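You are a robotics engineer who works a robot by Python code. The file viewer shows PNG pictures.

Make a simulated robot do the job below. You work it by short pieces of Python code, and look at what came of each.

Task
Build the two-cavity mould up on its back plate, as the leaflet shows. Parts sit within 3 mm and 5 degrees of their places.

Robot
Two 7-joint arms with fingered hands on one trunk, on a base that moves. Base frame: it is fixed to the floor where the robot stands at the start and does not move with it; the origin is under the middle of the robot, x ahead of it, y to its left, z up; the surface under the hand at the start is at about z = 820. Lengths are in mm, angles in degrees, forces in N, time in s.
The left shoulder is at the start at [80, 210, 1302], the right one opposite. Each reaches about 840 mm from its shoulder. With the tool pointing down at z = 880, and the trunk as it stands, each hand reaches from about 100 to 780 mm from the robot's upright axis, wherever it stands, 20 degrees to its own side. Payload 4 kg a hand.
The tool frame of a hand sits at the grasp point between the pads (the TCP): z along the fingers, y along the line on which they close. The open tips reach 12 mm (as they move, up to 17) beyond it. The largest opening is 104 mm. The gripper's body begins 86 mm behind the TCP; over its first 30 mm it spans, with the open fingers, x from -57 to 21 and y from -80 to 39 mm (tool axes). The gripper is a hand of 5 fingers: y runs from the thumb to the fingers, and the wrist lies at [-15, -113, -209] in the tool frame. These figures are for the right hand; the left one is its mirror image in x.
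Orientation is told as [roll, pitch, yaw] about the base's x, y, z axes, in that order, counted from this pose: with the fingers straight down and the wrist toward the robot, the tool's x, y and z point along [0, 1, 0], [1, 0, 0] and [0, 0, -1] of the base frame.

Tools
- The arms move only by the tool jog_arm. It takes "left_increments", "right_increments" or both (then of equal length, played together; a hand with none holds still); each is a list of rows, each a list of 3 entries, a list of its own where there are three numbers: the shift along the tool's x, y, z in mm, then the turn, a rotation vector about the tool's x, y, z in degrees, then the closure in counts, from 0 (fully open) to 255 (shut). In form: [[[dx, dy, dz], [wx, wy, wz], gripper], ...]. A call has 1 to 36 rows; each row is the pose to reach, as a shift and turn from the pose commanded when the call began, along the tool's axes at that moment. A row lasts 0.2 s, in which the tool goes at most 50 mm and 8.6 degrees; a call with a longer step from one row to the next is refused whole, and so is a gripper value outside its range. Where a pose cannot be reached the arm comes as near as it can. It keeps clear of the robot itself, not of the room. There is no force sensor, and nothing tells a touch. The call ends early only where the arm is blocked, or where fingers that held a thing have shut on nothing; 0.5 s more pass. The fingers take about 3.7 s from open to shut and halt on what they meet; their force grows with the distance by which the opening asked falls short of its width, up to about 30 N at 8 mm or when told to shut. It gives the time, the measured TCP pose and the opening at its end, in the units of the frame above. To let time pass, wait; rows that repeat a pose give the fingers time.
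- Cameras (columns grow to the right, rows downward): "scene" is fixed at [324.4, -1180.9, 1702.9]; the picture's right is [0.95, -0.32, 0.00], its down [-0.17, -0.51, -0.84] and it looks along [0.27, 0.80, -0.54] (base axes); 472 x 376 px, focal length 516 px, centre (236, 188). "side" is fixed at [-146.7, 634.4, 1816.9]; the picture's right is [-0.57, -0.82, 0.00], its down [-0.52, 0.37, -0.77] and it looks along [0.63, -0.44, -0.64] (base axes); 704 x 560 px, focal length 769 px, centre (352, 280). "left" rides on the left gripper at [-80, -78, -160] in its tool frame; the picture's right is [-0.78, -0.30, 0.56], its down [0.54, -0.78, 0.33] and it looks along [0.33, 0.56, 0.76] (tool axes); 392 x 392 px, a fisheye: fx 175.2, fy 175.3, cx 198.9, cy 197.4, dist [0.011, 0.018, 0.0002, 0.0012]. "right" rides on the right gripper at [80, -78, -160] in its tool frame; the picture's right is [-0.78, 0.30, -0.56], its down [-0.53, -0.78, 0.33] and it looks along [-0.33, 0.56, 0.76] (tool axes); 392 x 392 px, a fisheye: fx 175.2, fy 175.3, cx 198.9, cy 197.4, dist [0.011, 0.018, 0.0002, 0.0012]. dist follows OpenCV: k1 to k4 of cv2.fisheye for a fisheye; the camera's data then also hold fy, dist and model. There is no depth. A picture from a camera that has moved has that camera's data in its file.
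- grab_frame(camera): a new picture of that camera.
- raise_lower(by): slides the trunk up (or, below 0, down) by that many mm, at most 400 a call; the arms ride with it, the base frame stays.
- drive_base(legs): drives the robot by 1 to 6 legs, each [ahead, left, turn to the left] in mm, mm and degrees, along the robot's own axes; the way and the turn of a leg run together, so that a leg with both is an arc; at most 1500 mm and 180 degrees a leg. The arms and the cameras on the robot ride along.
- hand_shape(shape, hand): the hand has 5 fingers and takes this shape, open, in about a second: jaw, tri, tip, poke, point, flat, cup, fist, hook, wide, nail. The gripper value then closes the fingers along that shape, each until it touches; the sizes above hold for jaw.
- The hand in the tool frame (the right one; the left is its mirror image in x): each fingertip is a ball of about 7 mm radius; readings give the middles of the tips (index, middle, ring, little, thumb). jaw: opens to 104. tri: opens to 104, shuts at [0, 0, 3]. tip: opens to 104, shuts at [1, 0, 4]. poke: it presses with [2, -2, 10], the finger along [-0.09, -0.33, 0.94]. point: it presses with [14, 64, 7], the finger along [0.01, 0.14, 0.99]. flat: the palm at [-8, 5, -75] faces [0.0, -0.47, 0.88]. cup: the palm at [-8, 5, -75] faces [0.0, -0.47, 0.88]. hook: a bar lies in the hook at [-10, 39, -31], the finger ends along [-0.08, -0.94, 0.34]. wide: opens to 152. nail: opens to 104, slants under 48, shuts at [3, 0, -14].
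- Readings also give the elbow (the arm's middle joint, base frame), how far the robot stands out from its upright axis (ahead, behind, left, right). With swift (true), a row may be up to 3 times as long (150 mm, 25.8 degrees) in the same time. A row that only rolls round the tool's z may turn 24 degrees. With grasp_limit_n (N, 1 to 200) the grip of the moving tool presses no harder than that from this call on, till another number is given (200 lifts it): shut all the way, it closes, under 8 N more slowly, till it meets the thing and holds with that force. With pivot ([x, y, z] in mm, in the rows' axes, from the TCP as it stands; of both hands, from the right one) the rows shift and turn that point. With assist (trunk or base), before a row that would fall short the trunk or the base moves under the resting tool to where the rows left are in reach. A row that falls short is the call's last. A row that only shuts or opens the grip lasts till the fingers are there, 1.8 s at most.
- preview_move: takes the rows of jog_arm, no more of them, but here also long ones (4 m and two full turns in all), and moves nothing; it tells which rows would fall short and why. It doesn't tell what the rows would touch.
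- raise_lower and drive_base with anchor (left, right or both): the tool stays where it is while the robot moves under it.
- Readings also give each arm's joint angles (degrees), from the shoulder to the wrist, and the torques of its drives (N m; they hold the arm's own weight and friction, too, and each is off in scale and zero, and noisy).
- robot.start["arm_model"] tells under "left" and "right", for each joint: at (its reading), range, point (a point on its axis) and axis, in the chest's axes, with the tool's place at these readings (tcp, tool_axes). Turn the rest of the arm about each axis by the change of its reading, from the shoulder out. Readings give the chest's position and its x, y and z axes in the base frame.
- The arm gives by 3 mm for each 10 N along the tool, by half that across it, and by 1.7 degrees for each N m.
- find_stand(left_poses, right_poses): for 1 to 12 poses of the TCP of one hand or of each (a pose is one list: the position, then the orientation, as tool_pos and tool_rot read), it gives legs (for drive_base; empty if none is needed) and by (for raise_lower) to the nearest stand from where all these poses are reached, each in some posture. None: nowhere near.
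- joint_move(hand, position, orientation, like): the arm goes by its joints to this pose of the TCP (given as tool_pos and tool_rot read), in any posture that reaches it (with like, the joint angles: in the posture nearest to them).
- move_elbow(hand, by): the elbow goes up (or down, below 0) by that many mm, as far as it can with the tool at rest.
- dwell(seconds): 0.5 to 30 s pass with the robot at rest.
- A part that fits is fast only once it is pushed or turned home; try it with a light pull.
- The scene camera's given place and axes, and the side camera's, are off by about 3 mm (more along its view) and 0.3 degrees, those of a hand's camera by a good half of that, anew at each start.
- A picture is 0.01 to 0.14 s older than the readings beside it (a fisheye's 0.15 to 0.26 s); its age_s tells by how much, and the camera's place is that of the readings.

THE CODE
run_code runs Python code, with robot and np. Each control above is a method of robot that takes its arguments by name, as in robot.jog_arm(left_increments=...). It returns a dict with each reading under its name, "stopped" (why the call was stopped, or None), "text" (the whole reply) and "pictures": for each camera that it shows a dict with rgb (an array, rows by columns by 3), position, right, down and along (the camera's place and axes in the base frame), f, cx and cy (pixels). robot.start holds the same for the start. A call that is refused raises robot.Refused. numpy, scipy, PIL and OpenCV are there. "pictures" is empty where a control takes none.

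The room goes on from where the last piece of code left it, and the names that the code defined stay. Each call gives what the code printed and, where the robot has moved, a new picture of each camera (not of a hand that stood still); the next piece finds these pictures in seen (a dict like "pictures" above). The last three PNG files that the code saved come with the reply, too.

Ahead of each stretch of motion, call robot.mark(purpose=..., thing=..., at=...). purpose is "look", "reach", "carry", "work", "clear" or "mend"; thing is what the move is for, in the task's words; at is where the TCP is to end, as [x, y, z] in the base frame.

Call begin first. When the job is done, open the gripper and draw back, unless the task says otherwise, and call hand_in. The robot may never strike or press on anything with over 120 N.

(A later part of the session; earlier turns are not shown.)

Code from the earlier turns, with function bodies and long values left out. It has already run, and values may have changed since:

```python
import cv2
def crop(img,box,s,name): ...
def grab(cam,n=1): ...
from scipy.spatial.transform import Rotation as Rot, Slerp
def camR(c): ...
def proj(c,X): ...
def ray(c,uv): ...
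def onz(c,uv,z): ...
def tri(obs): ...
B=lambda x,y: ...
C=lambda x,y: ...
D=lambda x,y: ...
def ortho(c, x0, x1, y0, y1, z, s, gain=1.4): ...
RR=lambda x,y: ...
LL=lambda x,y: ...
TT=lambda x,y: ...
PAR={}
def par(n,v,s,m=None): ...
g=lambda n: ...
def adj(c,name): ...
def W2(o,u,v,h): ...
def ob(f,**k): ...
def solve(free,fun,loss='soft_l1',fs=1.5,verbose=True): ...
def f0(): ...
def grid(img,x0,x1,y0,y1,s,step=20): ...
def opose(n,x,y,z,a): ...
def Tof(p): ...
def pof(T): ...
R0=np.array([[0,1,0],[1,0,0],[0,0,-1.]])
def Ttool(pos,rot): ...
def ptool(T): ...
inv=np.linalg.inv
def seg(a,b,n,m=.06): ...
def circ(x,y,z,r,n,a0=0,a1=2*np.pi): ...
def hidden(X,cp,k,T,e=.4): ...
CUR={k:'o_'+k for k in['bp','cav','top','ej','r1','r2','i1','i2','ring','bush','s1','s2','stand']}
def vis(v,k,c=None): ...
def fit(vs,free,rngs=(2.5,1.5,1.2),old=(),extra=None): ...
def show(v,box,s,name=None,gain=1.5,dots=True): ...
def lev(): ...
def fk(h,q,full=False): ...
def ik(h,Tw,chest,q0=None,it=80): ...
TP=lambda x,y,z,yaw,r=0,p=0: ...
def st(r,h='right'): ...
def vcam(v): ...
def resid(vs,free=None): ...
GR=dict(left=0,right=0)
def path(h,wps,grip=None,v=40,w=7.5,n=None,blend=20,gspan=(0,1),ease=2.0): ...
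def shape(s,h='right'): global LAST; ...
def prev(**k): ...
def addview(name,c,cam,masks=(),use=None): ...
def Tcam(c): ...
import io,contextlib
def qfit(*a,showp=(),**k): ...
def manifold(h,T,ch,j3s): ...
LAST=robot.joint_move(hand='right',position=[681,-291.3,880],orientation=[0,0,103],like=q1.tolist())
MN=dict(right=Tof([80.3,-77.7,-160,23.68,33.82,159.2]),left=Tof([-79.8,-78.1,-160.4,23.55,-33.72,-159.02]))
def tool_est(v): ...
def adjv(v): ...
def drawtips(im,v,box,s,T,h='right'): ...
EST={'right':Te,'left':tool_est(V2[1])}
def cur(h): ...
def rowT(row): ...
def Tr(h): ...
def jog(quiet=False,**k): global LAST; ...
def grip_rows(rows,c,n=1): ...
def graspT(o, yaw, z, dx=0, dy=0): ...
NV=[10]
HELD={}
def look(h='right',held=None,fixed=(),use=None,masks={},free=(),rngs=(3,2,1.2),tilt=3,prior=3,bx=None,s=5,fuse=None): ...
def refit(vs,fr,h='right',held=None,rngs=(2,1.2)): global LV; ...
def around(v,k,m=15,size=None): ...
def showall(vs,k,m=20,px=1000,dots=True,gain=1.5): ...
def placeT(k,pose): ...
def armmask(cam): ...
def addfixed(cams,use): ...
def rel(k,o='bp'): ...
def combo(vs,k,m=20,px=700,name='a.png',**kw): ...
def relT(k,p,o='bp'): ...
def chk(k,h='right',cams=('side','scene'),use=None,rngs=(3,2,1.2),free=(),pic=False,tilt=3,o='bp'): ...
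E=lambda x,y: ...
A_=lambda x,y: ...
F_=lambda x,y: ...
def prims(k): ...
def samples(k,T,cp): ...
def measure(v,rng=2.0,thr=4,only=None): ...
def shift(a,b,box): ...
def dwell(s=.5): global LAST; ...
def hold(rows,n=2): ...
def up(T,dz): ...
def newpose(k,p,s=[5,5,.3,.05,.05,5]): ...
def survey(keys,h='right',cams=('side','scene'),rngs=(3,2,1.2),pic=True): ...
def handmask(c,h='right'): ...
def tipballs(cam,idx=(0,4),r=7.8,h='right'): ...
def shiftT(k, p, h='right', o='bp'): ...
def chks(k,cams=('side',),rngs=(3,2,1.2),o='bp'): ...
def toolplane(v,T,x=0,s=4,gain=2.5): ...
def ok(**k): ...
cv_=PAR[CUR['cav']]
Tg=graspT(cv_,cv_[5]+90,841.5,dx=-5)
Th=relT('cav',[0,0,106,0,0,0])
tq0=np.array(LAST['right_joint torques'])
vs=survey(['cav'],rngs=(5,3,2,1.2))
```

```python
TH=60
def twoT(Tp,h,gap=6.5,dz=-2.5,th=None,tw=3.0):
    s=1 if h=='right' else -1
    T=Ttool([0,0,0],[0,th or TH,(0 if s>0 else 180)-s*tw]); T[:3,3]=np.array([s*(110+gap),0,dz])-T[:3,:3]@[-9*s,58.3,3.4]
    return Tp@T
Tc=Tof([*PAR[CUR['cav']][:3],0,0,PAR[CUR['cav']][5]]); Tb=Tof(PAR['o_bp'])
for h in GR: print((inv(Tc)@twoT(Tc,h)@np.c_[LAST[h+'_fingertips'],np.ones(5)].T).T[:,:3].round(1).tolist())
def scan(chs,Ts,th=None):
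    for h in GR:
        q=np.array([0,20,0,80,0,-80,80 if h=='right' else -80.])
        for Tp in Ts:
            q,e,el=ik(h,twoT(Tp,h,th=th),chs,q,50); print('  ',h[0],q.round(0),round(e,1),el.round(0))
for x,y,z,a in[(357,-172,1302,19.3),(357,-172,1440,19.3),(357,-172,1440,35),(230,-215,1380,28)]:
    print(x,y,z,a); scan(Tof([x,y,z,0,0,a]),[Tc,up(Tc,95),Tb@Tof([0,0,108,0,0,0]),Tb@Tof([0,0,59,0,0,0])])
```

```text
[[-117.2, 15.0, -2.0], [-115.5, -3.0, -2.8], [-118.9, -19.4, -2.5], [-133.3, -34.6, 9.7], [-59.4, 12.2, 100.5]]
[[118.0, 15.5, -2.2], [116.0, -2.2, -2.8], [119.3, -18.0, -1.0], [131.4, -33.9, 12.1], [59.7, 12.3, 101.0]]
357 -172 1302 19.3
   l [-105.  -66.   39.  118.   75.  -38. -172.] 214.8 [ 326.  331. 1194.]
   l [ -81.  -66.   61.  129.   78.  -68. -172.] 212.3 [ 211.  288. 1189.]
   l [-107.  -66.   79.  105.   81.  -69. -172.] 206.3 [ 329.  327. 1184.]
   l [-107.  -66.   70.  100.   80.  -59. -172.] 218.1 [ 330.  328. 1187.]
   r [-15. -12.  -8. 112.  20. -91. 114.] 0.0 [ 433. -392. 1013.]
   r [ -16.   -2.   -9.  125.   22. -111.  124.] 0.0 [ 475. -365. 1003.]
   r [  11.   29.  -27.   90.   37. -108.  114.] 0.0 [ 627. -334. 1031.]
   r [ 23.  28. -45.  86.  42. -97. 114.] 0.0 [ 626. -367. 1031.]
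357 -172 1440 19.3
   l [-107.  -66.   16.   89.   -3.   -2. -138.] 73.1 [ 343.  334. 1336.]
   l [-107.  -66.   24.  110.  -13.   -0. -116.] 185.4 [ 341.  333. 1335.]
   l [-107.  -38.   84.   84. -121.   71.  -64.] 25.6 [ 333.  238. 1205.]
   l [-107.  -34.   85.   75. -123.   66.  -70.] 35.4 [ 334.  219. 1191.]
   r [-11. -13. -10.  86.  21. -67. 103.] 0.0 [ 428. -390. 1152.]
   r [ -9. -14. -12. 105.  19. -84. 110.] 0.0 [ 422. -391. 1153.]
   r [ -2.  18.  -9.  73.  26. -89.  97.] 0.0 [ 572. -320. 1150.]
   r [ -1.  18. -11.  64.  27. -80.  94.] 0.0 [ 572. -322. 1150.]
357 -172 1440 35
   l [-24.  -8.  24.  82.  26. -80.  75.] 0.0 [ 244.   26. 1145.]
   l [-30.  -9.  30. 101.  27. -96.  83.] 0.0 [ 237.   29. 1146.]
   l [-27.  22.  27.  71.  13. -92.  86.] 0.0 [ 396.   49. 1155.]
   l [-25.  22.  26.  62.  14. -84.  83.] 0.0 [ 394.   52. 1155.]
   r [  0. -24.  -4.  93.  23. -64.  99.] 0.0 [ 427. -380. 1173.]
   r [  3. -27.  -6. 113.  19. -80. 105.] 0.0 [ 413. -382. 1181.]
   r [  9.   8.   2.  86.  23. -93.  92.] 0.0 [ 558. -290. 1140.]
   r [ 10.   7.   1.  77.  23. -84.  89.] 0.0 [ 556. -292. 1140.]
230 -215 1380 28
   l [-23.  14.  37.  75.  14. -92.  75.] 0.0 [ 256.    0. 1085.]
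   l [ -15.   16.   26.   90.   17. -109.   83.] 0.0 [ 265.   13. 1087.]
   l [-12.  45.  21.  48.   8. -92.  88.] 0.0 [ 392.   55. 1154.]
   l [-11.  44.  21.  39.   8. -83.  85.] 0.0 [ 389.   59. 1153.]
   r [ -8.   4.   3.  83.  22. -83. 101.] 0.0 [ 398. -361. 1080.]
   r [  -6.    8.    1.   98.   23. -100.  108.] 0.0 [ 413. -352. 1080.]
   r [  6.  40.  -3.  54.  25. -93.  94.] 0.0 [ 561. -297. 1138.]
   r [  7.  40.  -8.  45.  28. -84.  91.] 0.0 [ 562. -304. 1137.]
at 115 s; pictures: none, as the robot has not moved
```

```python
def scan(chs,Ts,th=None):
    for h in GR:
        q=np.array([0,20,0,80,0,-80,80.])
        for Tp in Ts:
            q,e,el=ik(h,twoT(Tp,h,th=th),chs,q,50); print('  ',h[0],q.round(0),round(e,1),el.round(0))
tp=PAR[CUR['top']]; Tt=Tof([*tp[:3],0,0,tp[5]])
for x,y,z,a in[(357,-172,1410,19.3),(357,-172,1410,45),(357,-172,1410,65)]:
    print(x,y,z,a); scan(Tof([x,y,z,0,0,a]),[Tb@Tof([0,0,108,0,0,0]),Tof([600,130,930,0,0,-20]),up(Tt,50),Tt])
print('cav'); scan(Tof([357,-172,1410,0,0,19.3]),[Tc,up(Tc,95)])
```

```text
357 -172 1410 19.3
   l [  7.  10.   5.  89.  22. -99.  92.] 0.0 [ 393.   66. 1112.]
   l [ 20. -31.  22. 119.  33. -85. 103.] 0.0 [ 235.  -61. 1161.]
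   l [ 50. -31.  21. 110.  32. -72. 111.] 0.0 [ 305. -109. 1162.]
   l [ 53. -29.  17. 100.  32. -65. 106.] 0.0 [ 319. -103. 1156.]
   r [ -7.  19.  -3.  78.  24. -95.  98.] 0.0 [ 571. -310. 1121.]
   r [-23.  45. -27.  44.  41. -89.  82.] 0.0 [ 653. -217. 1186.]
   r [-65.  94. -23.   2.  51. -60.  30.] 447.8 [ 538.  -46. 1414.]
   r [-64.  92. -22.   2.  52. -56.  27.] 480.1 [ 538.  -46. 1401.]
357 -172 1410 45
   l [-14.  29.  -8.  65.  27. -92.  96.] 0.0 [ 370.   99. 1138.]
   l [  2. -13.   3. 111.  22. -88. 114.] 0.0 [ 205.  -32. 1122.]
   l [ 37. -23.  -7. 108.  16. -71. 126.] 0.0 [ 240. -101. 1141.]
   l [ 50. -23. -14.  98.  15. -64. 117.] 0.0 [ 269. -102. 1141.]
   r [  12.    3.   14.   97.   23. -100.   90.] 0.0 [ 554. -264. 1110.]
   r [   4.   23.  -17.   74.   30. -100.   84.] 0.0 [ 640. -204. 1127.]
   r [-38.  84. -19.   2.  45. -64.  40.] 295.9 [ 604.   27. 1360.]
   r [-38.  82. -18.   2.  46. -59.  37.] 341.2 [ 601.   26. 1351.]
357 -172 1410 65
   l [-33.  46. -13.  39.  32. -83.  92.] 0.0 [ 368.   98. 1188.]
   l [-15.   2.  -4.  98.  21. -89. 119.] 0.0 [ 193.  -18. 1110.]
   l [  6.  -9. -10.  99.  13. -72. 141.] 0.0 [ 175.  -74. 1117.]
   l [ 20.  -9. -21.  89.  13. -63. 136.] 0.0 [ 186.  -79. 1117.]
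   r [  21.   -5.   37.  103.   26. -104.   80.] 0.0 [ 540. -212. 1113.]
   r [   9.   10.   10.   90.   21. -107.   74.] 0.0 [ 593. -163. 1111.]
   r [-11.  70.  -3.   2.  23. -71.  48.] 110.3 [ 646.   76. 1290.]
   r [-12.  71.  -2.   2.  24. -63.  45.] 191.3 [ 645.   79. 1294.]
cav
   l [  3. -19.  18.  95.  28. -84.  71.] 0.0 [ 258.    3. 1131.]
   l [-16. -22.  34. 113.  35. -97.  84.] 0.0 [ 235.   34. 1137.]
   r [-11. -14. -10.  92.  20. -72. 105.] 0.0 [ 424. -393. 1123.]
   r [-11. -13. -12. 110.  19. -89. 112.] 0.0 [ 427. -390. 1122.]
at 115 s; pictures: none, as the robot has not moved
```

```python
def body(r,T0):
    global LAST
    LAST=r
    for h in GR:
        Dw=Tr(h)@inv(T0[h]); EST[h]=Dw@EST[h]; print(h,ptool(EST[h]),r[h+'_joint angles'])
    print(r['stopped'],r['robot x, y, heading'],r['chest position'],[l for l in r['text'].split('\n') if l.split(':')[0] not in robot.start])
def lift(by,**k): T0={h:Tr(h) for h in GR}; body(robot.raise_lower(by=by,**k),T0)
def drive(legs,**k): T0={h:Tr(h) for h in GR}; body(robot.drive_base(legs=legs,**k),T0)
robot.mark(purpose='reach',thing='cavity plate',at=twoT(Tc,'right')[:3,3].round().tolist())
lift(110)
def pre():
    rl=path('left',[TP(520,215,1010,30,p=32),twoT(Tc,'left',55,70),twoT(Tc,'left',20,12)],n=29,ease=3)
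    rr=path('right',[TP(610,-70,985,-25,p=32),twoT(Tc,'right',45,60),twoT(Tc,'right',20,12)],n=29,ease=3)
    return dict(left=hold(rl),right=hold(rr))
k=pre()
for h in k: print(max(np.degrees(Rot.from_matrix((inv(rowT(a))@rowT(b))[:3,:3]).magnitude()) for a,b in zip(k[h],k[h][1:])))
prev(**k)
```

```text
left [ 535.3   273.27 1039.95   -0.02   -0.14  -50.97] [91.0, 23.9, -51.3, 95.3, 59.3, -115.1, -90.2]
right [ 585.14    8.08 1001.35    0.34    0.03   22.55] [-89.7, 5.9, 17.3, 99.6, -36.0, -89.6, 64.3]
None [357.4, -170.0, 19.3] [357.4, -171.5, 1411.5] []
7.314848909517102
4.635761691026459
every row is in reach
left fingertips at the last pose, as now bent (base frame): [[537.0, 130.0, 848.0], [522.0, 123.0, 847.0], [505.0, 119.0, 848.0], [485.0, 126.0, 860.0], [557.0, 76.0, 950.0]]
right fingertips at the last pose, as now bent (base frame): [[644.0, -112.0, 845.0], [627.0, -117.0, 844.0], [613.0, -125.0, 846.0], [604.0, -143.0, 860.0], [618.0, -59.0, 949.0]]
at 117 s; pictures: scene, right, left, side
```

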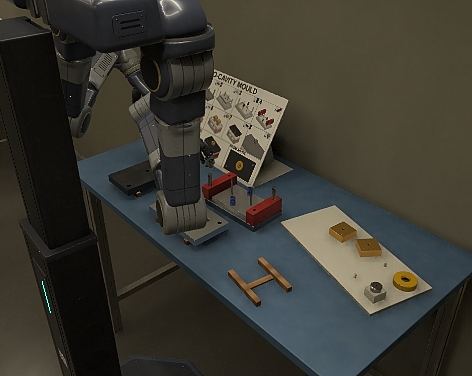

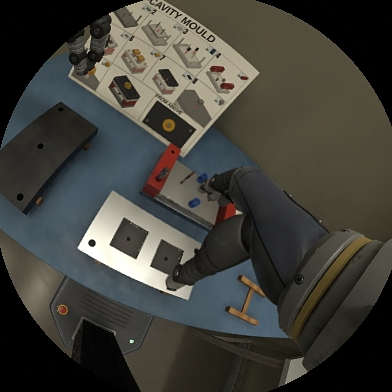

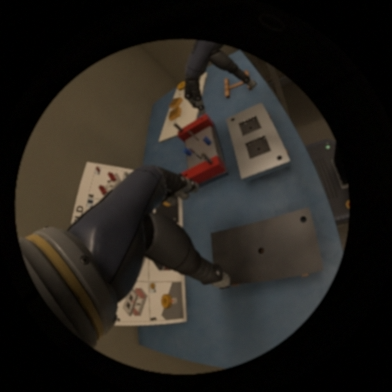

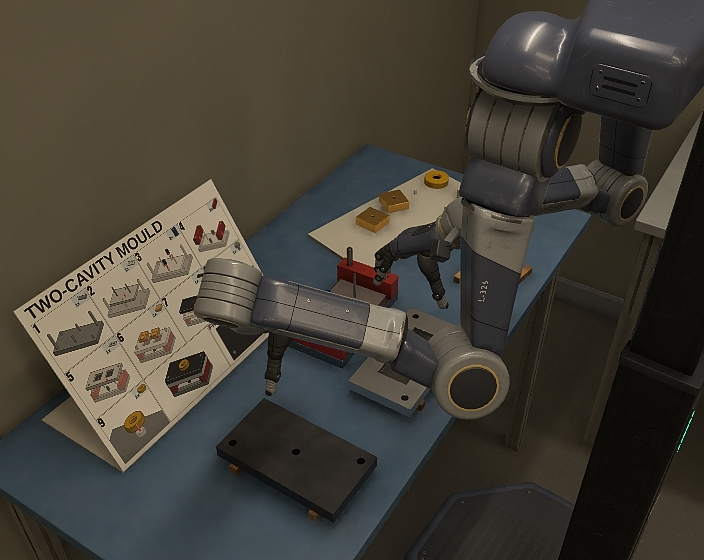

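```python
r=jog(**k)
def othermask(c,h):
    o='left' if h=='right' else 'right'; T=EST[o]; sx=1 if o=='right' else -1; polys=[]; Wt=lambda x,y,z:(T@[sx*x,y,z,1])[:3]
    def ball(X,r):
        dv=X-c['position']; dv/=np.linalg.norm(dv); a=np.cross(dv,[0.01,0,1.]); a/=np.linalg.norm(a); b=np.cross(dv,a); an=np.linspace(0,2*np.pi,14)[:,None]
        return proj(c,X+r*(a*np.cos(an)+b*np.sin(an)))
    def cap(*a): polys.append(cv2.convexHull(np.vstack([ball(np.array(X,float),r) for X,r in a]).astype(np.float32))[:,0].tolist())
    tips=np.array(LAST[o+'_fingertips'])*[sx,1,1]
    cap((Wt(-15,-113,-209),42),(Wt(-15,-35,-108),36)); cap((Wt(-15,-30,-100),30),(Wt(8,28,-68),15),(Wt(-42,28,-72),15)); cap((Wt(80,-80,-165),24))
    for tp in tips[:4]: cap((Wt(*tp),10),(Wt(*(tp+[0,0,-25])),12),(Wt(tp[0],30,-66),12))
    cap((Wt(*tips[4]),11),(Wt(0,-32,-80),22)); return polys
def look2(k=None,moved=True,cams=('side','scene'),rngs=(4,2,1.2),pic=False,use=None,o='bp'):
    NV[0]+=1; n=NV[0]; fr=[]; vs=[]
    if k and moved:
        Ta,Tb_=[pof(EST[h]@HELD[k+h]) for h in GR]; Tb_[5]=Ta[5]+(Tb_[5]-Ta[5]+180)%360-180
        nm='o_%s_%d'%(k,n); par(nm,(Ta+Tb_)/2,[4,4,4,3,3,3]); CUR[k]=nm; fr.append(nm)
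    elif k: fr.append(newpose(k,PAR[CUR[k]]))
    for h in GR:
        c=grab(h,3); v=addview('%s%d'%(h,n),c,h,handmask(c,h)+othermask(c,h)); Tc_=EST[h]@MN[h]; R=camR(c)
        PAR['v_'+v['name']]=np.r_[R@(Tc_[:3,3]-c['position']),np.degrees(Rot.from_matrix(Tc_[:3,:3].T@R.T).as_rotvec())]*.5; vs.append(v); fr.append('v_'+v['name'])
    vs+=[addview('%s%d'%(f,n),grab(f,3),f,armmask(f),use or [k]) for f in cams]
    f=io.StringIO()
    with contextlib.redirect_stdout(f): fit(vs,fr,rngs=rngs)
    print(' | '.join(l for l in f.getvalue().split('\n') if l and not l.startswith('v_')))
    Tp=Tof(PAR[CUR[k]])
    for h,v in zip(GR,vs):
        EST[h]=tool_est(v); HELD[k+h]=inv(EST[h])@Tp
        print(h,'tips in plate',(inv(Tp)@EST[h]@np.c_[LAST[h+'_fingertips'],np.ones(5)].T).T[:3,:3].round(1).tolist())
    rel(k,o)
    if pic: combo(vs[:3],k,10,600)
    return vs
vs=look2('cav',moved=False,pic=True)
```

```text
t 124.2 stopped None left [542.6, 103.0, 899.0] [-0.2, 59.7, 115.8] w 103.7 q [85.0, -22.1, -32.7, 97.6, 4.0, -95.3, 43.9] tq [-0.35, -0.56, -1.27, 5.56, 0.25, -0.36, 0.03] chest [356.7, -173.1, 1411.9] elb [383.2, -76.9, 1139.6]
  tips [[-6.0, 57.8, 3.2], [12.1, 58.1, 4.3], [28.2, 60.0, 0.4], [42.7, 57.0, -18.8], [-0.2, -59.7, 1.8]]
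  est [546.44 103.79 898.11   0.    60.   115.91]
t 124.2 stopped None right [629.0, -88.7, 897.2] [0.5, 60.2, -69.6] w 101.4 q [-64.9, -18.2, 30.6, 95.8, 29.8, -68.0, 117.5] tq [-0.36, 1.37, 0.61, 5.64, 0.22, 0.33, -0.06] chest [356.7, -173.1, 1411.9] elb [480.5, -453.4, 1131.7]
  tips [[6.6, 58.4, 2.7], [-11.2, 58.3, 3.9], [-26.8, 58.9, -0.6], [-42.1, 54.0, -18.3], [0.3, -60.0, 1.3]]
  est [627.64 -88.36 898.11  -0.    60.   -70.09]
!! ["left joints allow a turn about the tool's z of: [210.0, -40.0]", "right joints allow a turn about the tool's z of: [110.0, -170.0]"]
o_cav_87 [577.9    3.44 833.66   0.21  -0.1  -67.13] +- [0.09 0.09 0.1  0.05 0.04 0.05] | left86 801 mad px 0.15 | right86 668 mad px 0.11 | side86 86 mad px 0.09 | scene86 5 mad px 0.15
left tips in plate [[-133.8, 11.2, 12.6], [-132.2, -6.9, 11.9], [-135.7, -23.2, 12.3]]
right tips in plate [[135.1, 16.0, 10.6], [133.1, -1.7, 10.1], [136.5, -17.5, 11.8]]
cav rel bp [ -51.25 -163.62   15.36    0.21   -0.1    -2.9 ]
at 124 s; pictures: scene, right, left, side, a.png
```

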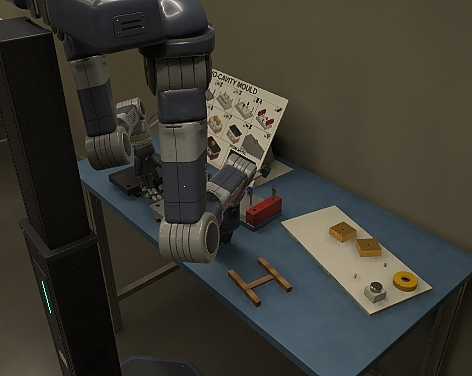

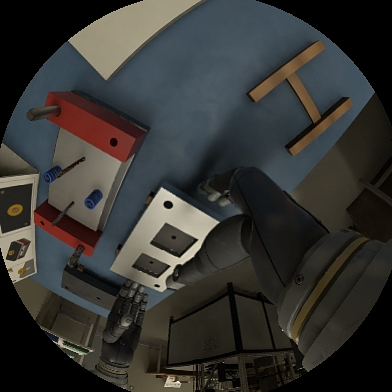

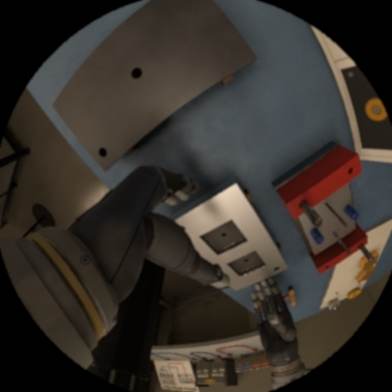

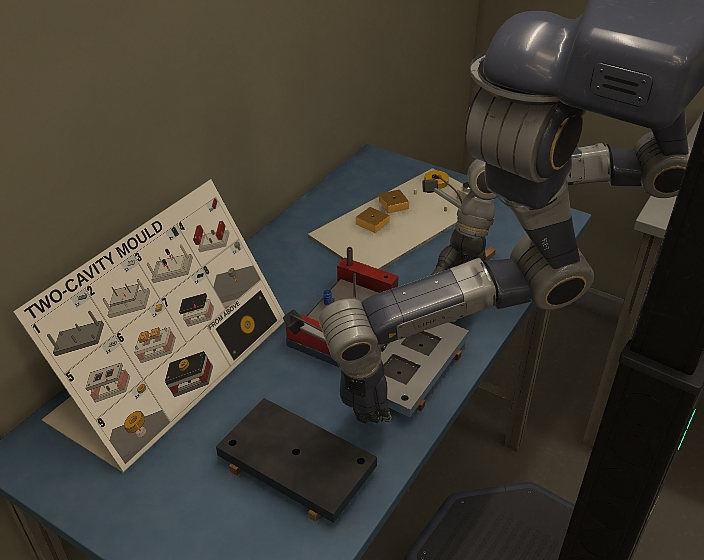

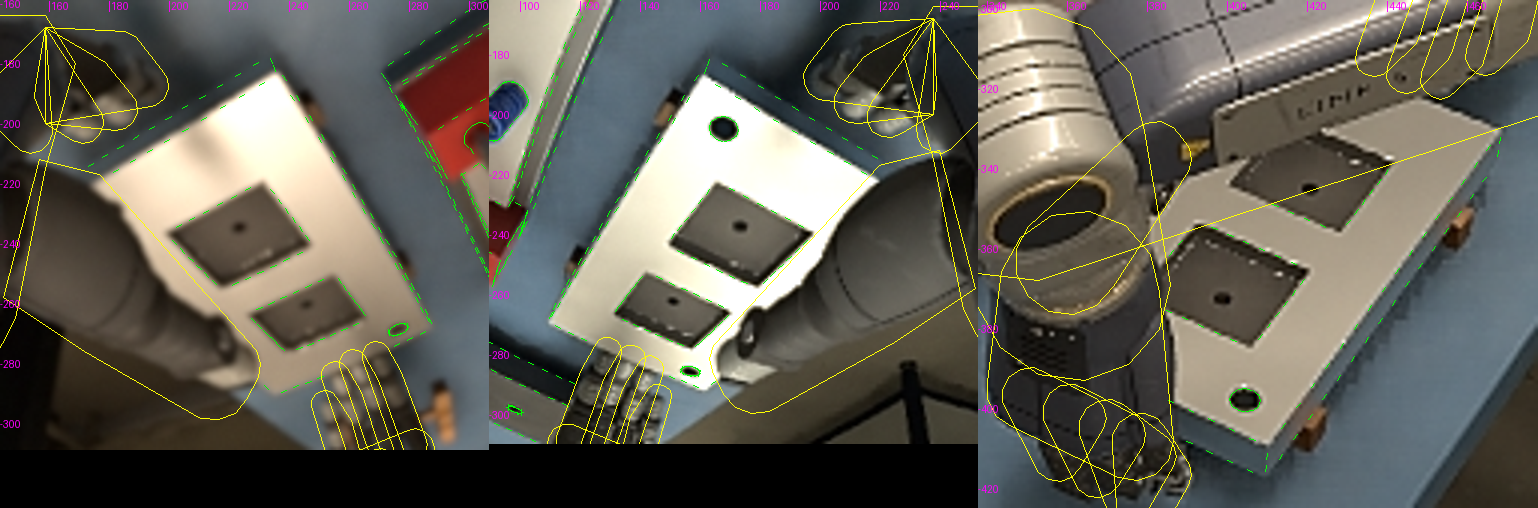

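```python
def chest(): return Tof([*LAST['chest position'],0,0,LAST['robot x, y, heading'][2]])
def base(): return {h:np.array(LAST[h+'_joint torques']) for h in GR}
def force(b,Tp):
    for h in GR:
        T,p,a=fk(h,LAST[h+'_joint angles'],True); X=(T@[-9 if h=='right' else 9,58,3,1])[:3]; J=np.cross(a,X-p)/1000; wt=1/np.array([.4,.5,.3,.3,.1,.1,.05])
        F=-np.linalg.lstsq(J*wt[:,None],(np.array(LAST[h+'_joint torques'])-b[h])*wt,rcond=None)[0]; print(h,'force on hand, plate axes',(Tp[:3,:3].T@chest()[:3,:3]@F).round(1))
B0=base(); Tc=Tof([*PAR[CUR['cav']][:3],0,0,PAR[CUR['cav']][5]])
k={h:hold(path(h,[twoT(Tc,h,12,-3),twoT(Tc,h,-2,-3)],n=10,blend=3)) for h in GR}
r=jog(**k); CMD={h:EST[h].copy() for h in GR}
force(B0,Tc)
for h in GR: HELD['cav'+h]=inv(EST[h])@Tc
vs=look2('cav',rngs=(6,4,2,1.2),pic=True)
for h in GR: print(h,'deflection',Tc[:3,:3].T@(EST[h]-CMD[h])[:3,3])
```

```text
t 127.1 stopped None left [556.2, 86.0, 883.4] [-0.1, 59.9, 115.9] w 102.1 q [83.8, -24.2, -33.6, 95.5, 3.2, -91.1, 45.5] tq [-1.34, -4.84, -2.89, 4.94, 1.64, -1.73, -0.07] chest [357.7, -173.6, 1411.9] elb [381.8, -86.0, 1145.0]
  tips [[-6.3, 59.8, 2.3], [11.7, 59.6, 4.4], [28.1, 60.9, 0.2], [42.7, 57.0, -18.8], [-0.2, -59.7, 1.8]]
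  est [555.46  83.29 882.85   0.    60.   115.87]
t 127.1 stopped None right [620.2, -68.3, 882.4] [-0.3, 59.1, -70.8] w 104.8 q [-65.5, -14.7, 27.6, 91.8, 26.1, -66.3, 121.3] tq [-1.58, 5.06, -1.04, 8.5, 1.78, 1.07, -0.15] chest [357.7, -173.6, 1411.9] elb [479.8, -438.3, 1125.5]
  tips [[6.9, 59.5, 2.2], [-11.2, 58.3, 3.9], [-27.0, 60.1, -0.3], [-42.1, 54.0, -18.3], [-0.2, -59.7, 1.8]]
  est [619.43 -68.37 882.85   0.    60.   -70.13]
!! ["left joints allow a turn about the tool's z of: [200.0, -130.0]", "right joints allow a turn about the tool's z of: [120.0, -160.0]"]
left force on hand, plate axes [-6.3 -0.3 -4. ]
right force on hand, plate axes [ 5.4  0.7 -5.3]
o_cav_88 [577.77   3.3  833.56  -0.23   0.01 -67.17] +- [0.13 0.12 0.12 0.19 0.09 0.05] | left88 755 mad px 0.19 | right88 610 mad px 0.11 | side88 78 mad px 0.07 | scene88 4 mad px 0.09
left tips in plate [[-115.2, 16.0, -3.1], [-112.3, -1.8, -4.1], [-115.8, -18.4, -3.1]]
right tips in plate [[112.1, 15.7, -4.6], [109.0, -2.2, -4.4], [112.6, -18.2, -3.8]]
cav rel bp [ -51.18 -163.79   15.26   -0.23    0.02   -2.94]
left deflection [-4.24  0.69  0.3 ]
right deflection [ 1.06  0.03 -1.64]
at 127 s; pictures: scene, right, left, side, a.png
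```

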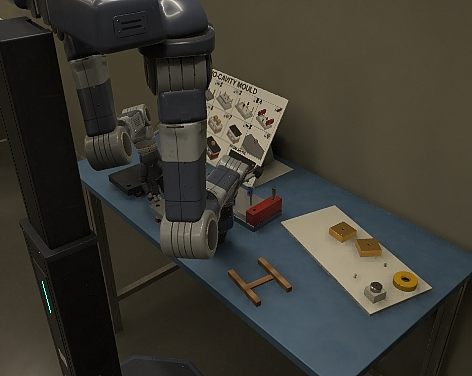

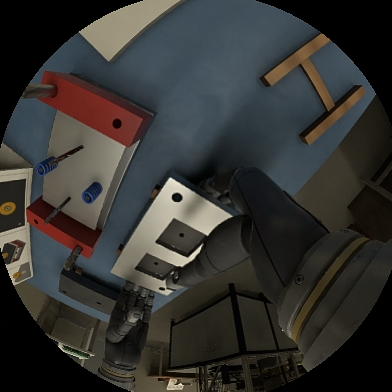

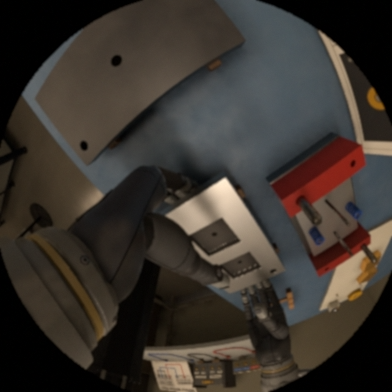

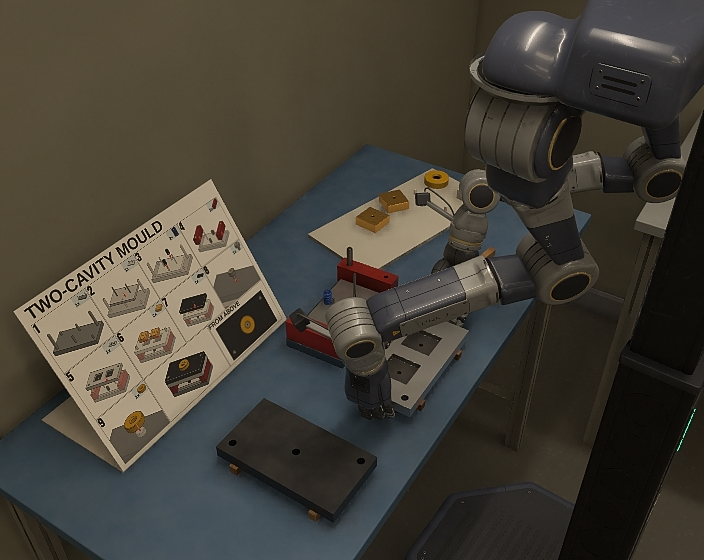

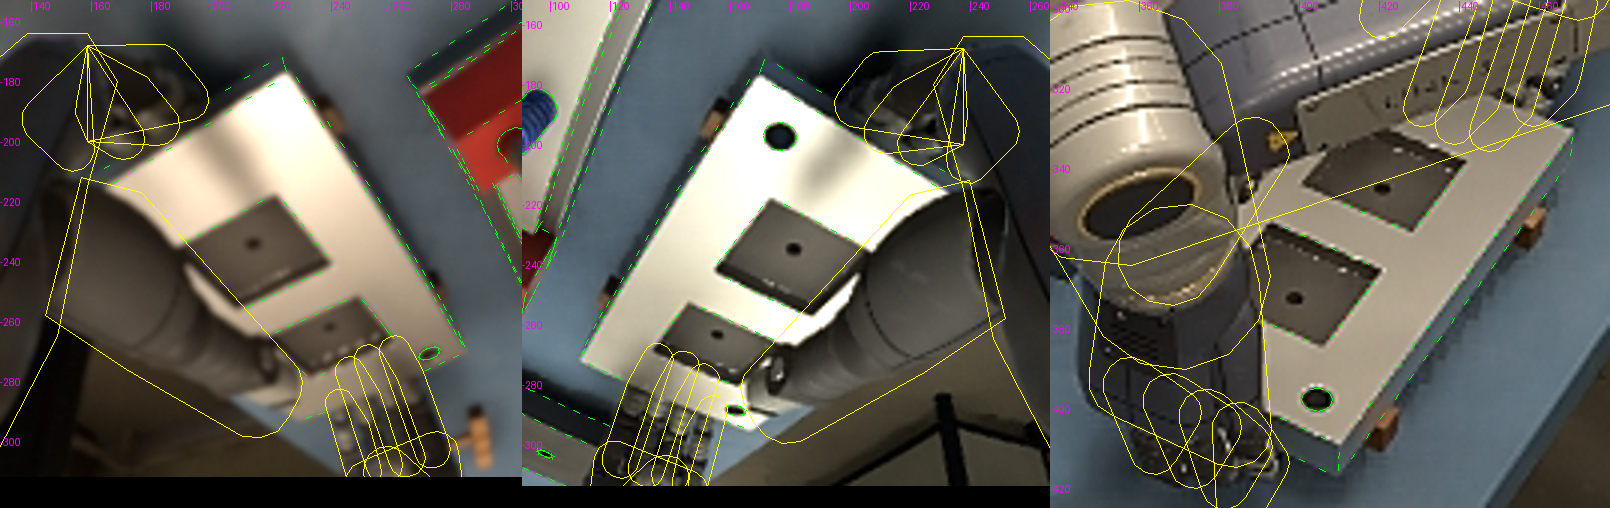

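```python
def path2(Tp0,wps,sq=(0,0),sqspan=(0,1),**kw):
    F=np.eye(4); F[:3,:3]=R0
    EST['x']=Tp0@F; GR['x']=0; rows=path('x',[T@F for T in wps],**kw); del EST['x'],GR['x']
    out={h:[] for h in GR}
    for i,row in enumerate(rows):
        Tp=Tp0@F@rowT(row)@inv(F); f=np.clip(((i+1)/len(rows)-sqspan[0])/(sqspan[1]-sqspan[0]),0,1)
        for h,s,q in(('left',1,sq[0]),('right',-1,sq[1])):
            Dm=inv(EST[h])@Tp@Tof([s*q*f,0,0,0,0,0])@inv(Tp0)@EST[h]
            out[h].append([Dm[:3,3].round(3).tolist(),np.degrees(Rot.from_matrix(Dm[:3,:3]).as_rotvec()).round(3).tolist(),GR[h]])
    return {h:hold(r) for h,r in out.items()}
Tb=Tof(PAR['o_bp']); BT=lambda z,x=0,y=0,a=0:Tb@Tof([x,y,z,0,0,a])
ok(**path2(Tc,[up(Tc,100),BT(116),BT(59)],v=15))
robot.mark(purpose='carry',thing='cavity plate',at=twoT(BT(59),'right')[:3,3].round().tolist())
r=jog(**path2(Tc,[up(Tc,12)],sq=(4,2),sqspan=(0,.5),n=7))
force(B0,Tc); vs=look2('cav',rngs=(6,4,2,1.2))
```

```text
t 129.4 stopped None left [557.4, 83.6, 895.2] [-0.2, 59.6, 115.9] w 101.5 q [83.3, -25.0, -33.9, 98.0, 2.7, -92.5, 46.4] tq [-1.76, -6.41, -3.83, 4.52, 1.97, -2.3, -0.11] chest [357.8, -173.6, 1412.0] elb [380.6, -90.7, 1145.7]
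  tips [[-5.8, 57.1, 3.2], [10.9, 59.2, 4.9], [27.5, 58.6, -0.2], [42.7, 57.0, -18.8], [0.0, -59.9, 1.4]]
  est [556.    83.78 895.15   0.04  59.63 115.69]
t 129.4 stopped None right [619.1, -69.1, 891.6] [-0.3, 58.8, -70.8] w 104.4 q [-65.3, -14.9, 27.3, 93.9, 25.3, -68.2, 122.5] tq [-2.12, 7.69, -1.55, 9.83, 2.51, 1.59, -0.19] chest [357.8, -173.6, 1412.0] elb [482.1, -437.2, 1129.7]
  tips [[6.9, 59.5, 2.2], [-11.8, 59.9, 4.1], [-28.0, 61.0, 0.8], [-42.1, 55.0, -17.6], [-0.3, -60.0, 0.6]]
  est [619.09 -67.49 893.21  -0.39  59.3  -70.73]
!! ["left joints allow a turn about the tool's z of: [210.0, -50.0]", "right joints allow a turn about the tool's z of: [110.0, -360.0]"]
left force on hand, plate axes [-8.7  0.2 -4.9]
right force on hand, plate axes [ 8.2  0.5 -7.6]
o_cav_89 [578.     2.97 846.37   2.91   1.64 -67.41] +- [0.12 0.11 0.11 0.18 0.08 0.05] | left89 775 mad px 0.16 | right89 629 mad px 0.11 | side89 82 mad px 0.09 | scene89 4 mad px 0.2
left tips in plate [[-111.2, 15.5, -7.0], [-109.8, -1.3, -8.8], [-113.0, -17.9, -4.9]]
right tips in plate [[113.3, 15.7, -5.7], [110.9, -3.0, -6.1], [113.4, -19.2, -4.3]]
cav rel bp [ -50.79 -163.73   28.08    2.9     1.64   -3.17]
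at 129 s; pictures: scene, right, left, side
```

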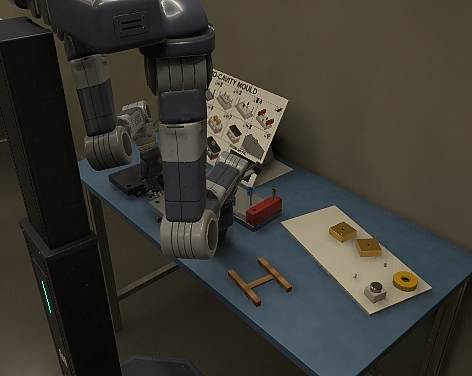

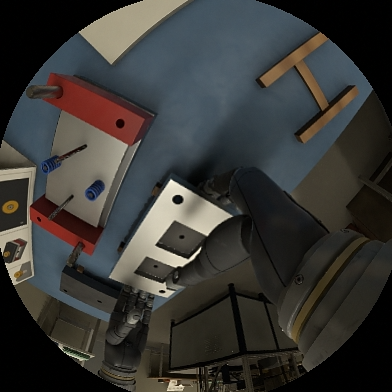

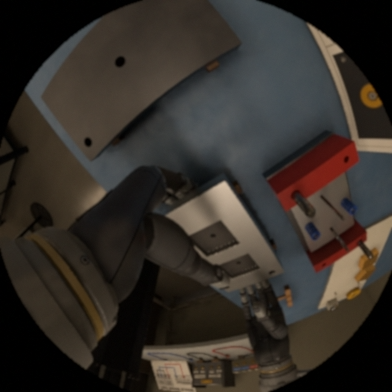

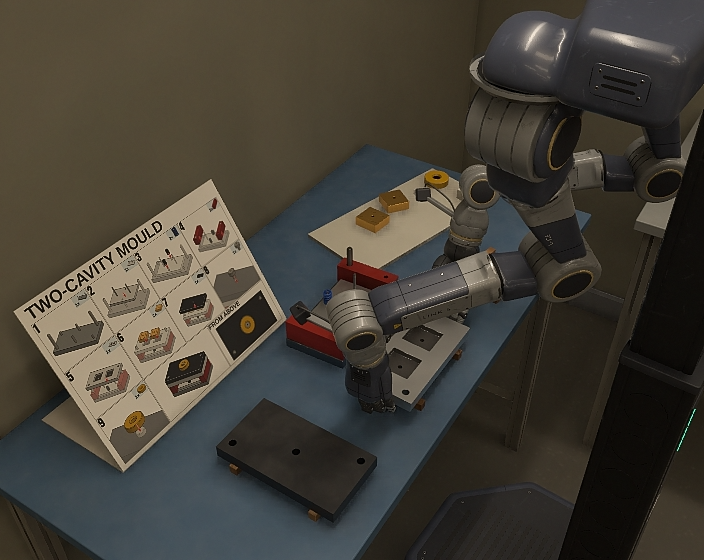

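```python
Tp=Tof(PAR[CUR['cav']])
k=path2(Tp,[up(Tc,106),BT(121),BT(108)],v=20,ease=3,blend=14); ok(**k)
r=jog(**k)
vs=look2('cav',rngs=(6,4,2,1.2),pic=True,use=['cav','r1','r2','bp'])
```

```text
t 133.7 stopped None left [723.5, 110.4, 972.0] [6.6, 61.0, 124.9] w 101.1 q [60.0, 22.5, -66.3, 85.8, 44.4, -90.6, 108.0] tq [-2.78, 4.29, 0.72, 8.98, 2.52, 0.48, -0.14] chest [359.6, -171.3, 1411.4] elb [363.2, 159.3, 1129.6]
  tips [[-5.8, 57.1, 3.2], [10.9, 59.2, 4.9], [27.2, 59.6, 0.2], [42.7, 57.0, -18.8], [0.0, -59.9, 1.4]]
  est [722.56 111.85 970.97   6.07  60.67 124.28]
t 133.7 stopped None right [793.4, -37.5, 974.5] [-5.2, 57.1, -71.5] w 104.8 q [-41.1, 26.1, 43.0, 76.5, 2.7, -99.5, 89.0] tq [-2.97, 13.56, -2.6, 6.2, 2.65, -0.11, 0.01] chest [359.6, -171.3, 1411.4] elb [547.7, -238.4, 1135.7]
  tips [[6.1, 61.0, 2.1], [-11.0, 59.6, 3.9], [-27.0, 61.1, -0.3], [-43.6, 56.4, -18.7], [-0.3, -60.0, 0.6]]
  est [795.21 -40.17 972.01  -5.49  56.84 -71.95]
!! ["left joints allow a turn about the tool's z of: [210.0, -110.0]", "right joints allow a turn about the tool's z of: [90.0, -190.0]"]
o_cav_90 [747.74  29.47 927.49  -0.93  -0.46 -64.26] +- [0.11 0.13 0.1  0.15 0.08 0.06] | left90 571 mad px 0.12 | right90 541 mad px 0.11 | side90 142 mad px 0.2 | scene90 206 mad px 0.11
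left tips in plate [[-110.7, 15.0, -6.9], [-109.3, -1.7, -8.9], [-112.8, -18.1, -6.3]]
right tips in plate [[112.8, 15.2, -6.7], [109.8, -1.8, -5.8], [113.3, -17.9, -4.3]]
cav rel bp [ -0.86   0.66 109.18  -0.93  -0.46  -0.03]
at 134 s; pictures: scene, right, left, side, a.png
```

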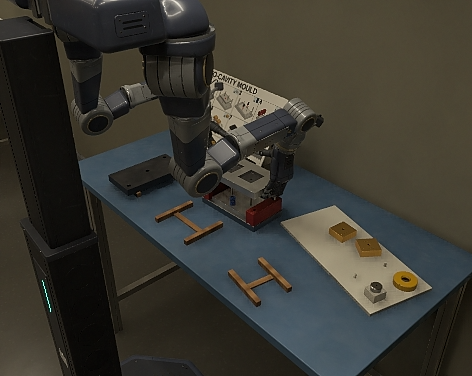

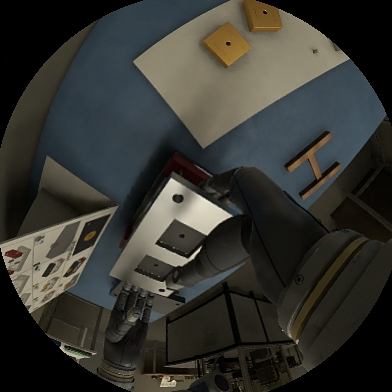

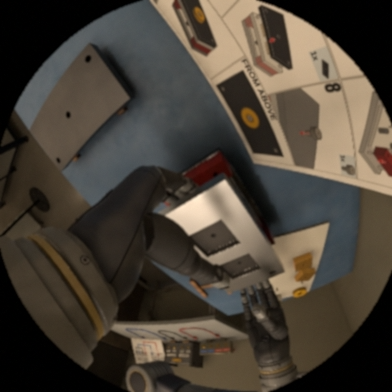

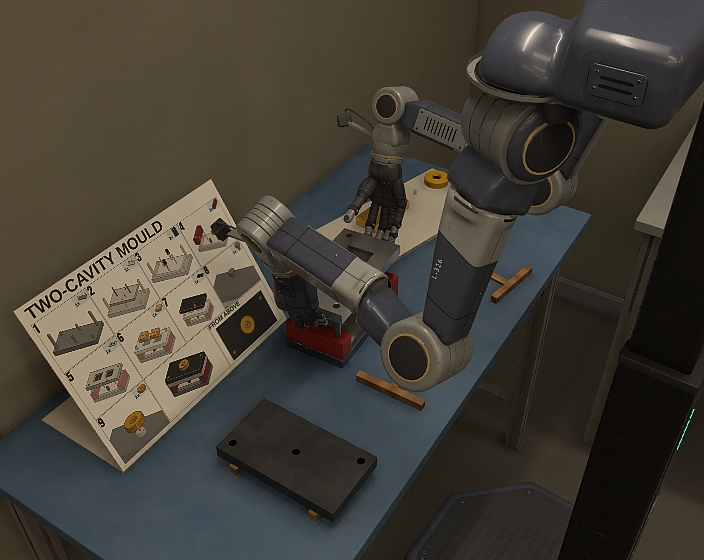

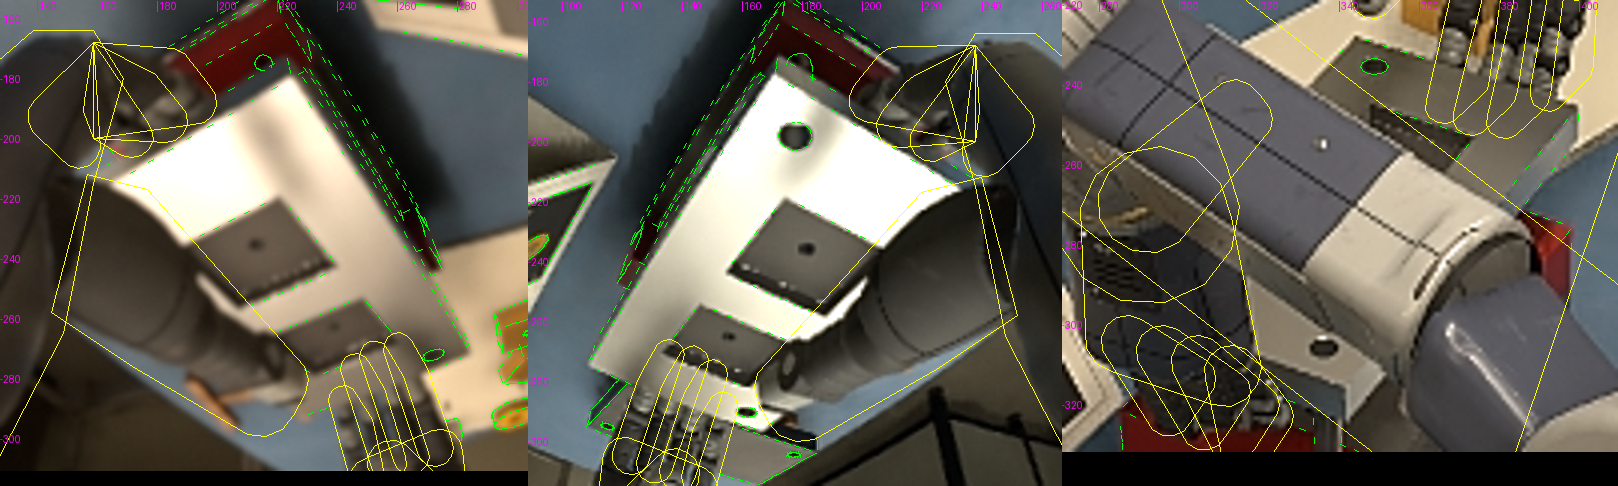

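```python
Tp=Tof(PAR[CUR['cav']]); B1=base()
r=jog(**path2(Tp,[BT(101),BT(91)],n=9,blend=2),quiet=True); force(B1,Tb)
vs=look2('cav',rngs=(4,2,1.2),use=['cav','r1','r2','bp'])
```

```text
!! ["left joints allow a turn about the tool's z of: [190.0, -110.0]", "right joints allow a turn about the tool's z of: [80.0, -180.0]"]
left force on hand, plate axes [-0.2  0.5  0.5]
right force on hand, plate axes [-0.1  0.  -0.7]
o_cav_91 [747.48  28.83 908.95   0.43   0.11 -64.21] +- [0.11 0.13 0.1  0.15 0.07 0.06] | left91 558 mad px 0.11 | right91 516 mad px 0.1 | side91 125 mad px 0.2 | scene91 194 mad px 0.1
left tips in plate [[-110.7, 15.1, -6.7], [-109.3, -1.6, -8.6], [-112.7, -18.0, -5.9]]
right tips in plate [[112.7, 15.1, -6.9], [109.6, -1.9, -6.0], [112.2, -18.0, -3.9]]
cav rel bp [-0.4   0.14 90.65  0.43  0.11  0.03]
at 136 s; pictures: scene, right, left, side
```

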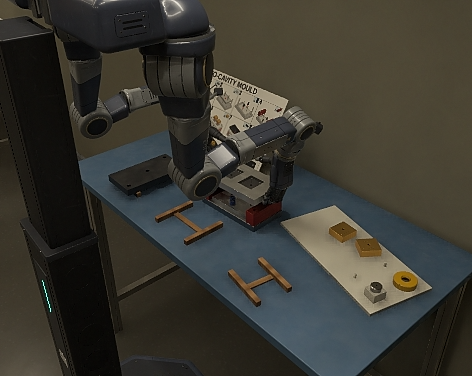

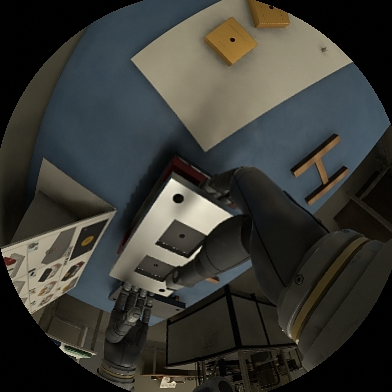

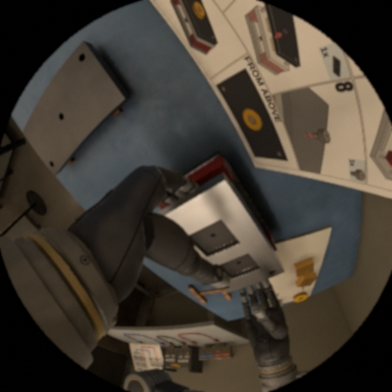

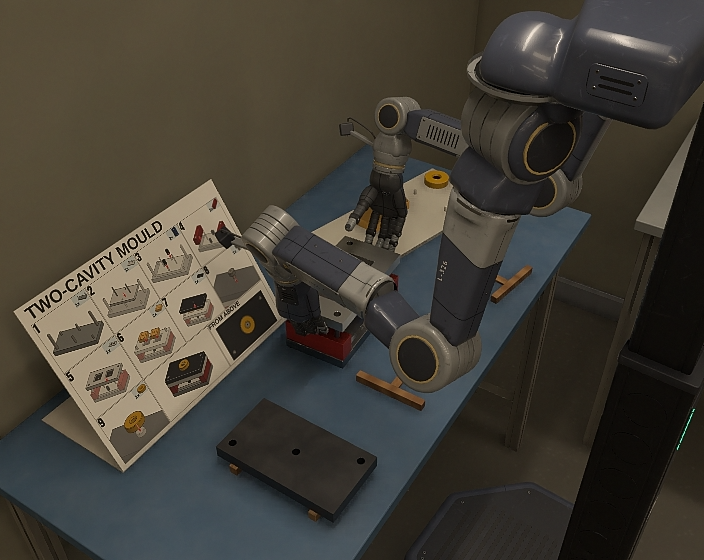

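```python
Tp=Tof(PAR[CUR['cav']])
r=jog(**path2(Tp,[Tb@Tof([-.2,.1,75,.2,0,0])],n=6),quiet=True); force(B1,Tb)
vs=look2('cav',rngs=(4,2,1.2),use=['cav','r1','r2','bp'])
p=rel('cav')
if abs(p[2]-75)<1.5 and abs(p[4])<1:
    Tp=Tof(PAR[CUR['cav']]); k={}
    for h,s in(('left',-1),('right',1)):
        W=[]
        for du,dz in[(3,-4),(5,-13),(7,-19),(20,-19)]:
            T=EST[h].copy(); T[:3,3]+=Tb[:3,:3]@[s*du,0,dz]; W.append(T)
        k[h]=hold(path(h,W,n=13,blend=2))
    r=jog(**k,quiet=True)
    newpose('cav',pof(BT(59.2)))
    for h in GR: HELD['cav'+h]=inv(EST[h])@BT(59.2)
    vs=look2('cav',rngs=(4,2,1.2),use=['cav','r1','r2','bp'],pic=True)
```

```text
!! ["left joints allow a turn about the tool's z of: [180.0, -100.0]", "right joints allow a turn about the tool's z of: [70.0, -170.0]"]
left force on hand, plate axes [-0.1  0.8  0.2]
right force on hand, plate axes [-0.   0.  -0.4]
o_cav_92 [747.82  28.73 893.23   0.65   0.2  -64.26] +- [0.11 0.12 0.1  0.15 0.08 0.06] | left92 533 mad px 0.11 | right92 480 mad px 0.12 | side92 117 mad px 0.2 | scene92 182 mad px 0.12
left tips in plate [[-110.1, 15.7, -7.0], [-109.3, -1.7, -8.4], [-113.1, -18.7, -6.4]]
right tips in plate [[112.3, 15.2, -7.3], [109.2, -1.7, -6.2], [111.8, -17.5, -3.8]]
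cav rel bp [-0.16  0.41 74.92  0.65  0.2  -0.03]
cav rel bp [-0.16  0.41 74.92  0.65  0.2  -0.03]
!! ["left joints allow a turn about the tool's z of: [160.0, -90.0]", "right joints allow a turn about the tool's z of: [70.0, -150.0]"]
o_cav_94 [748.13  28.47 877.7    0.08   0.04 -64.38] +- [0.11 0.12 0.1  0.15 0.08 0.06] | left94 518 mad px 0.11 | right94 487 mad px 0.12 | side94 92 mad px 0.1 | scene94 163 mad px 0.1
left tips in plate [[-127.2, 13.1, -9.8], [-125.4, -4.4, -10.3], [-127.8, -20.1, -7.0]]
right tips in plate [[121.8, 14.8, -3.5], [123.8, -2.0, -6.7], [126.4, -19.4, -3.3]]
cav rel bp [ 0.2   0.57 59.4   0.07  0.04 -0.15]
at 142 s; pictures: scene, right, left, side, a.png
```

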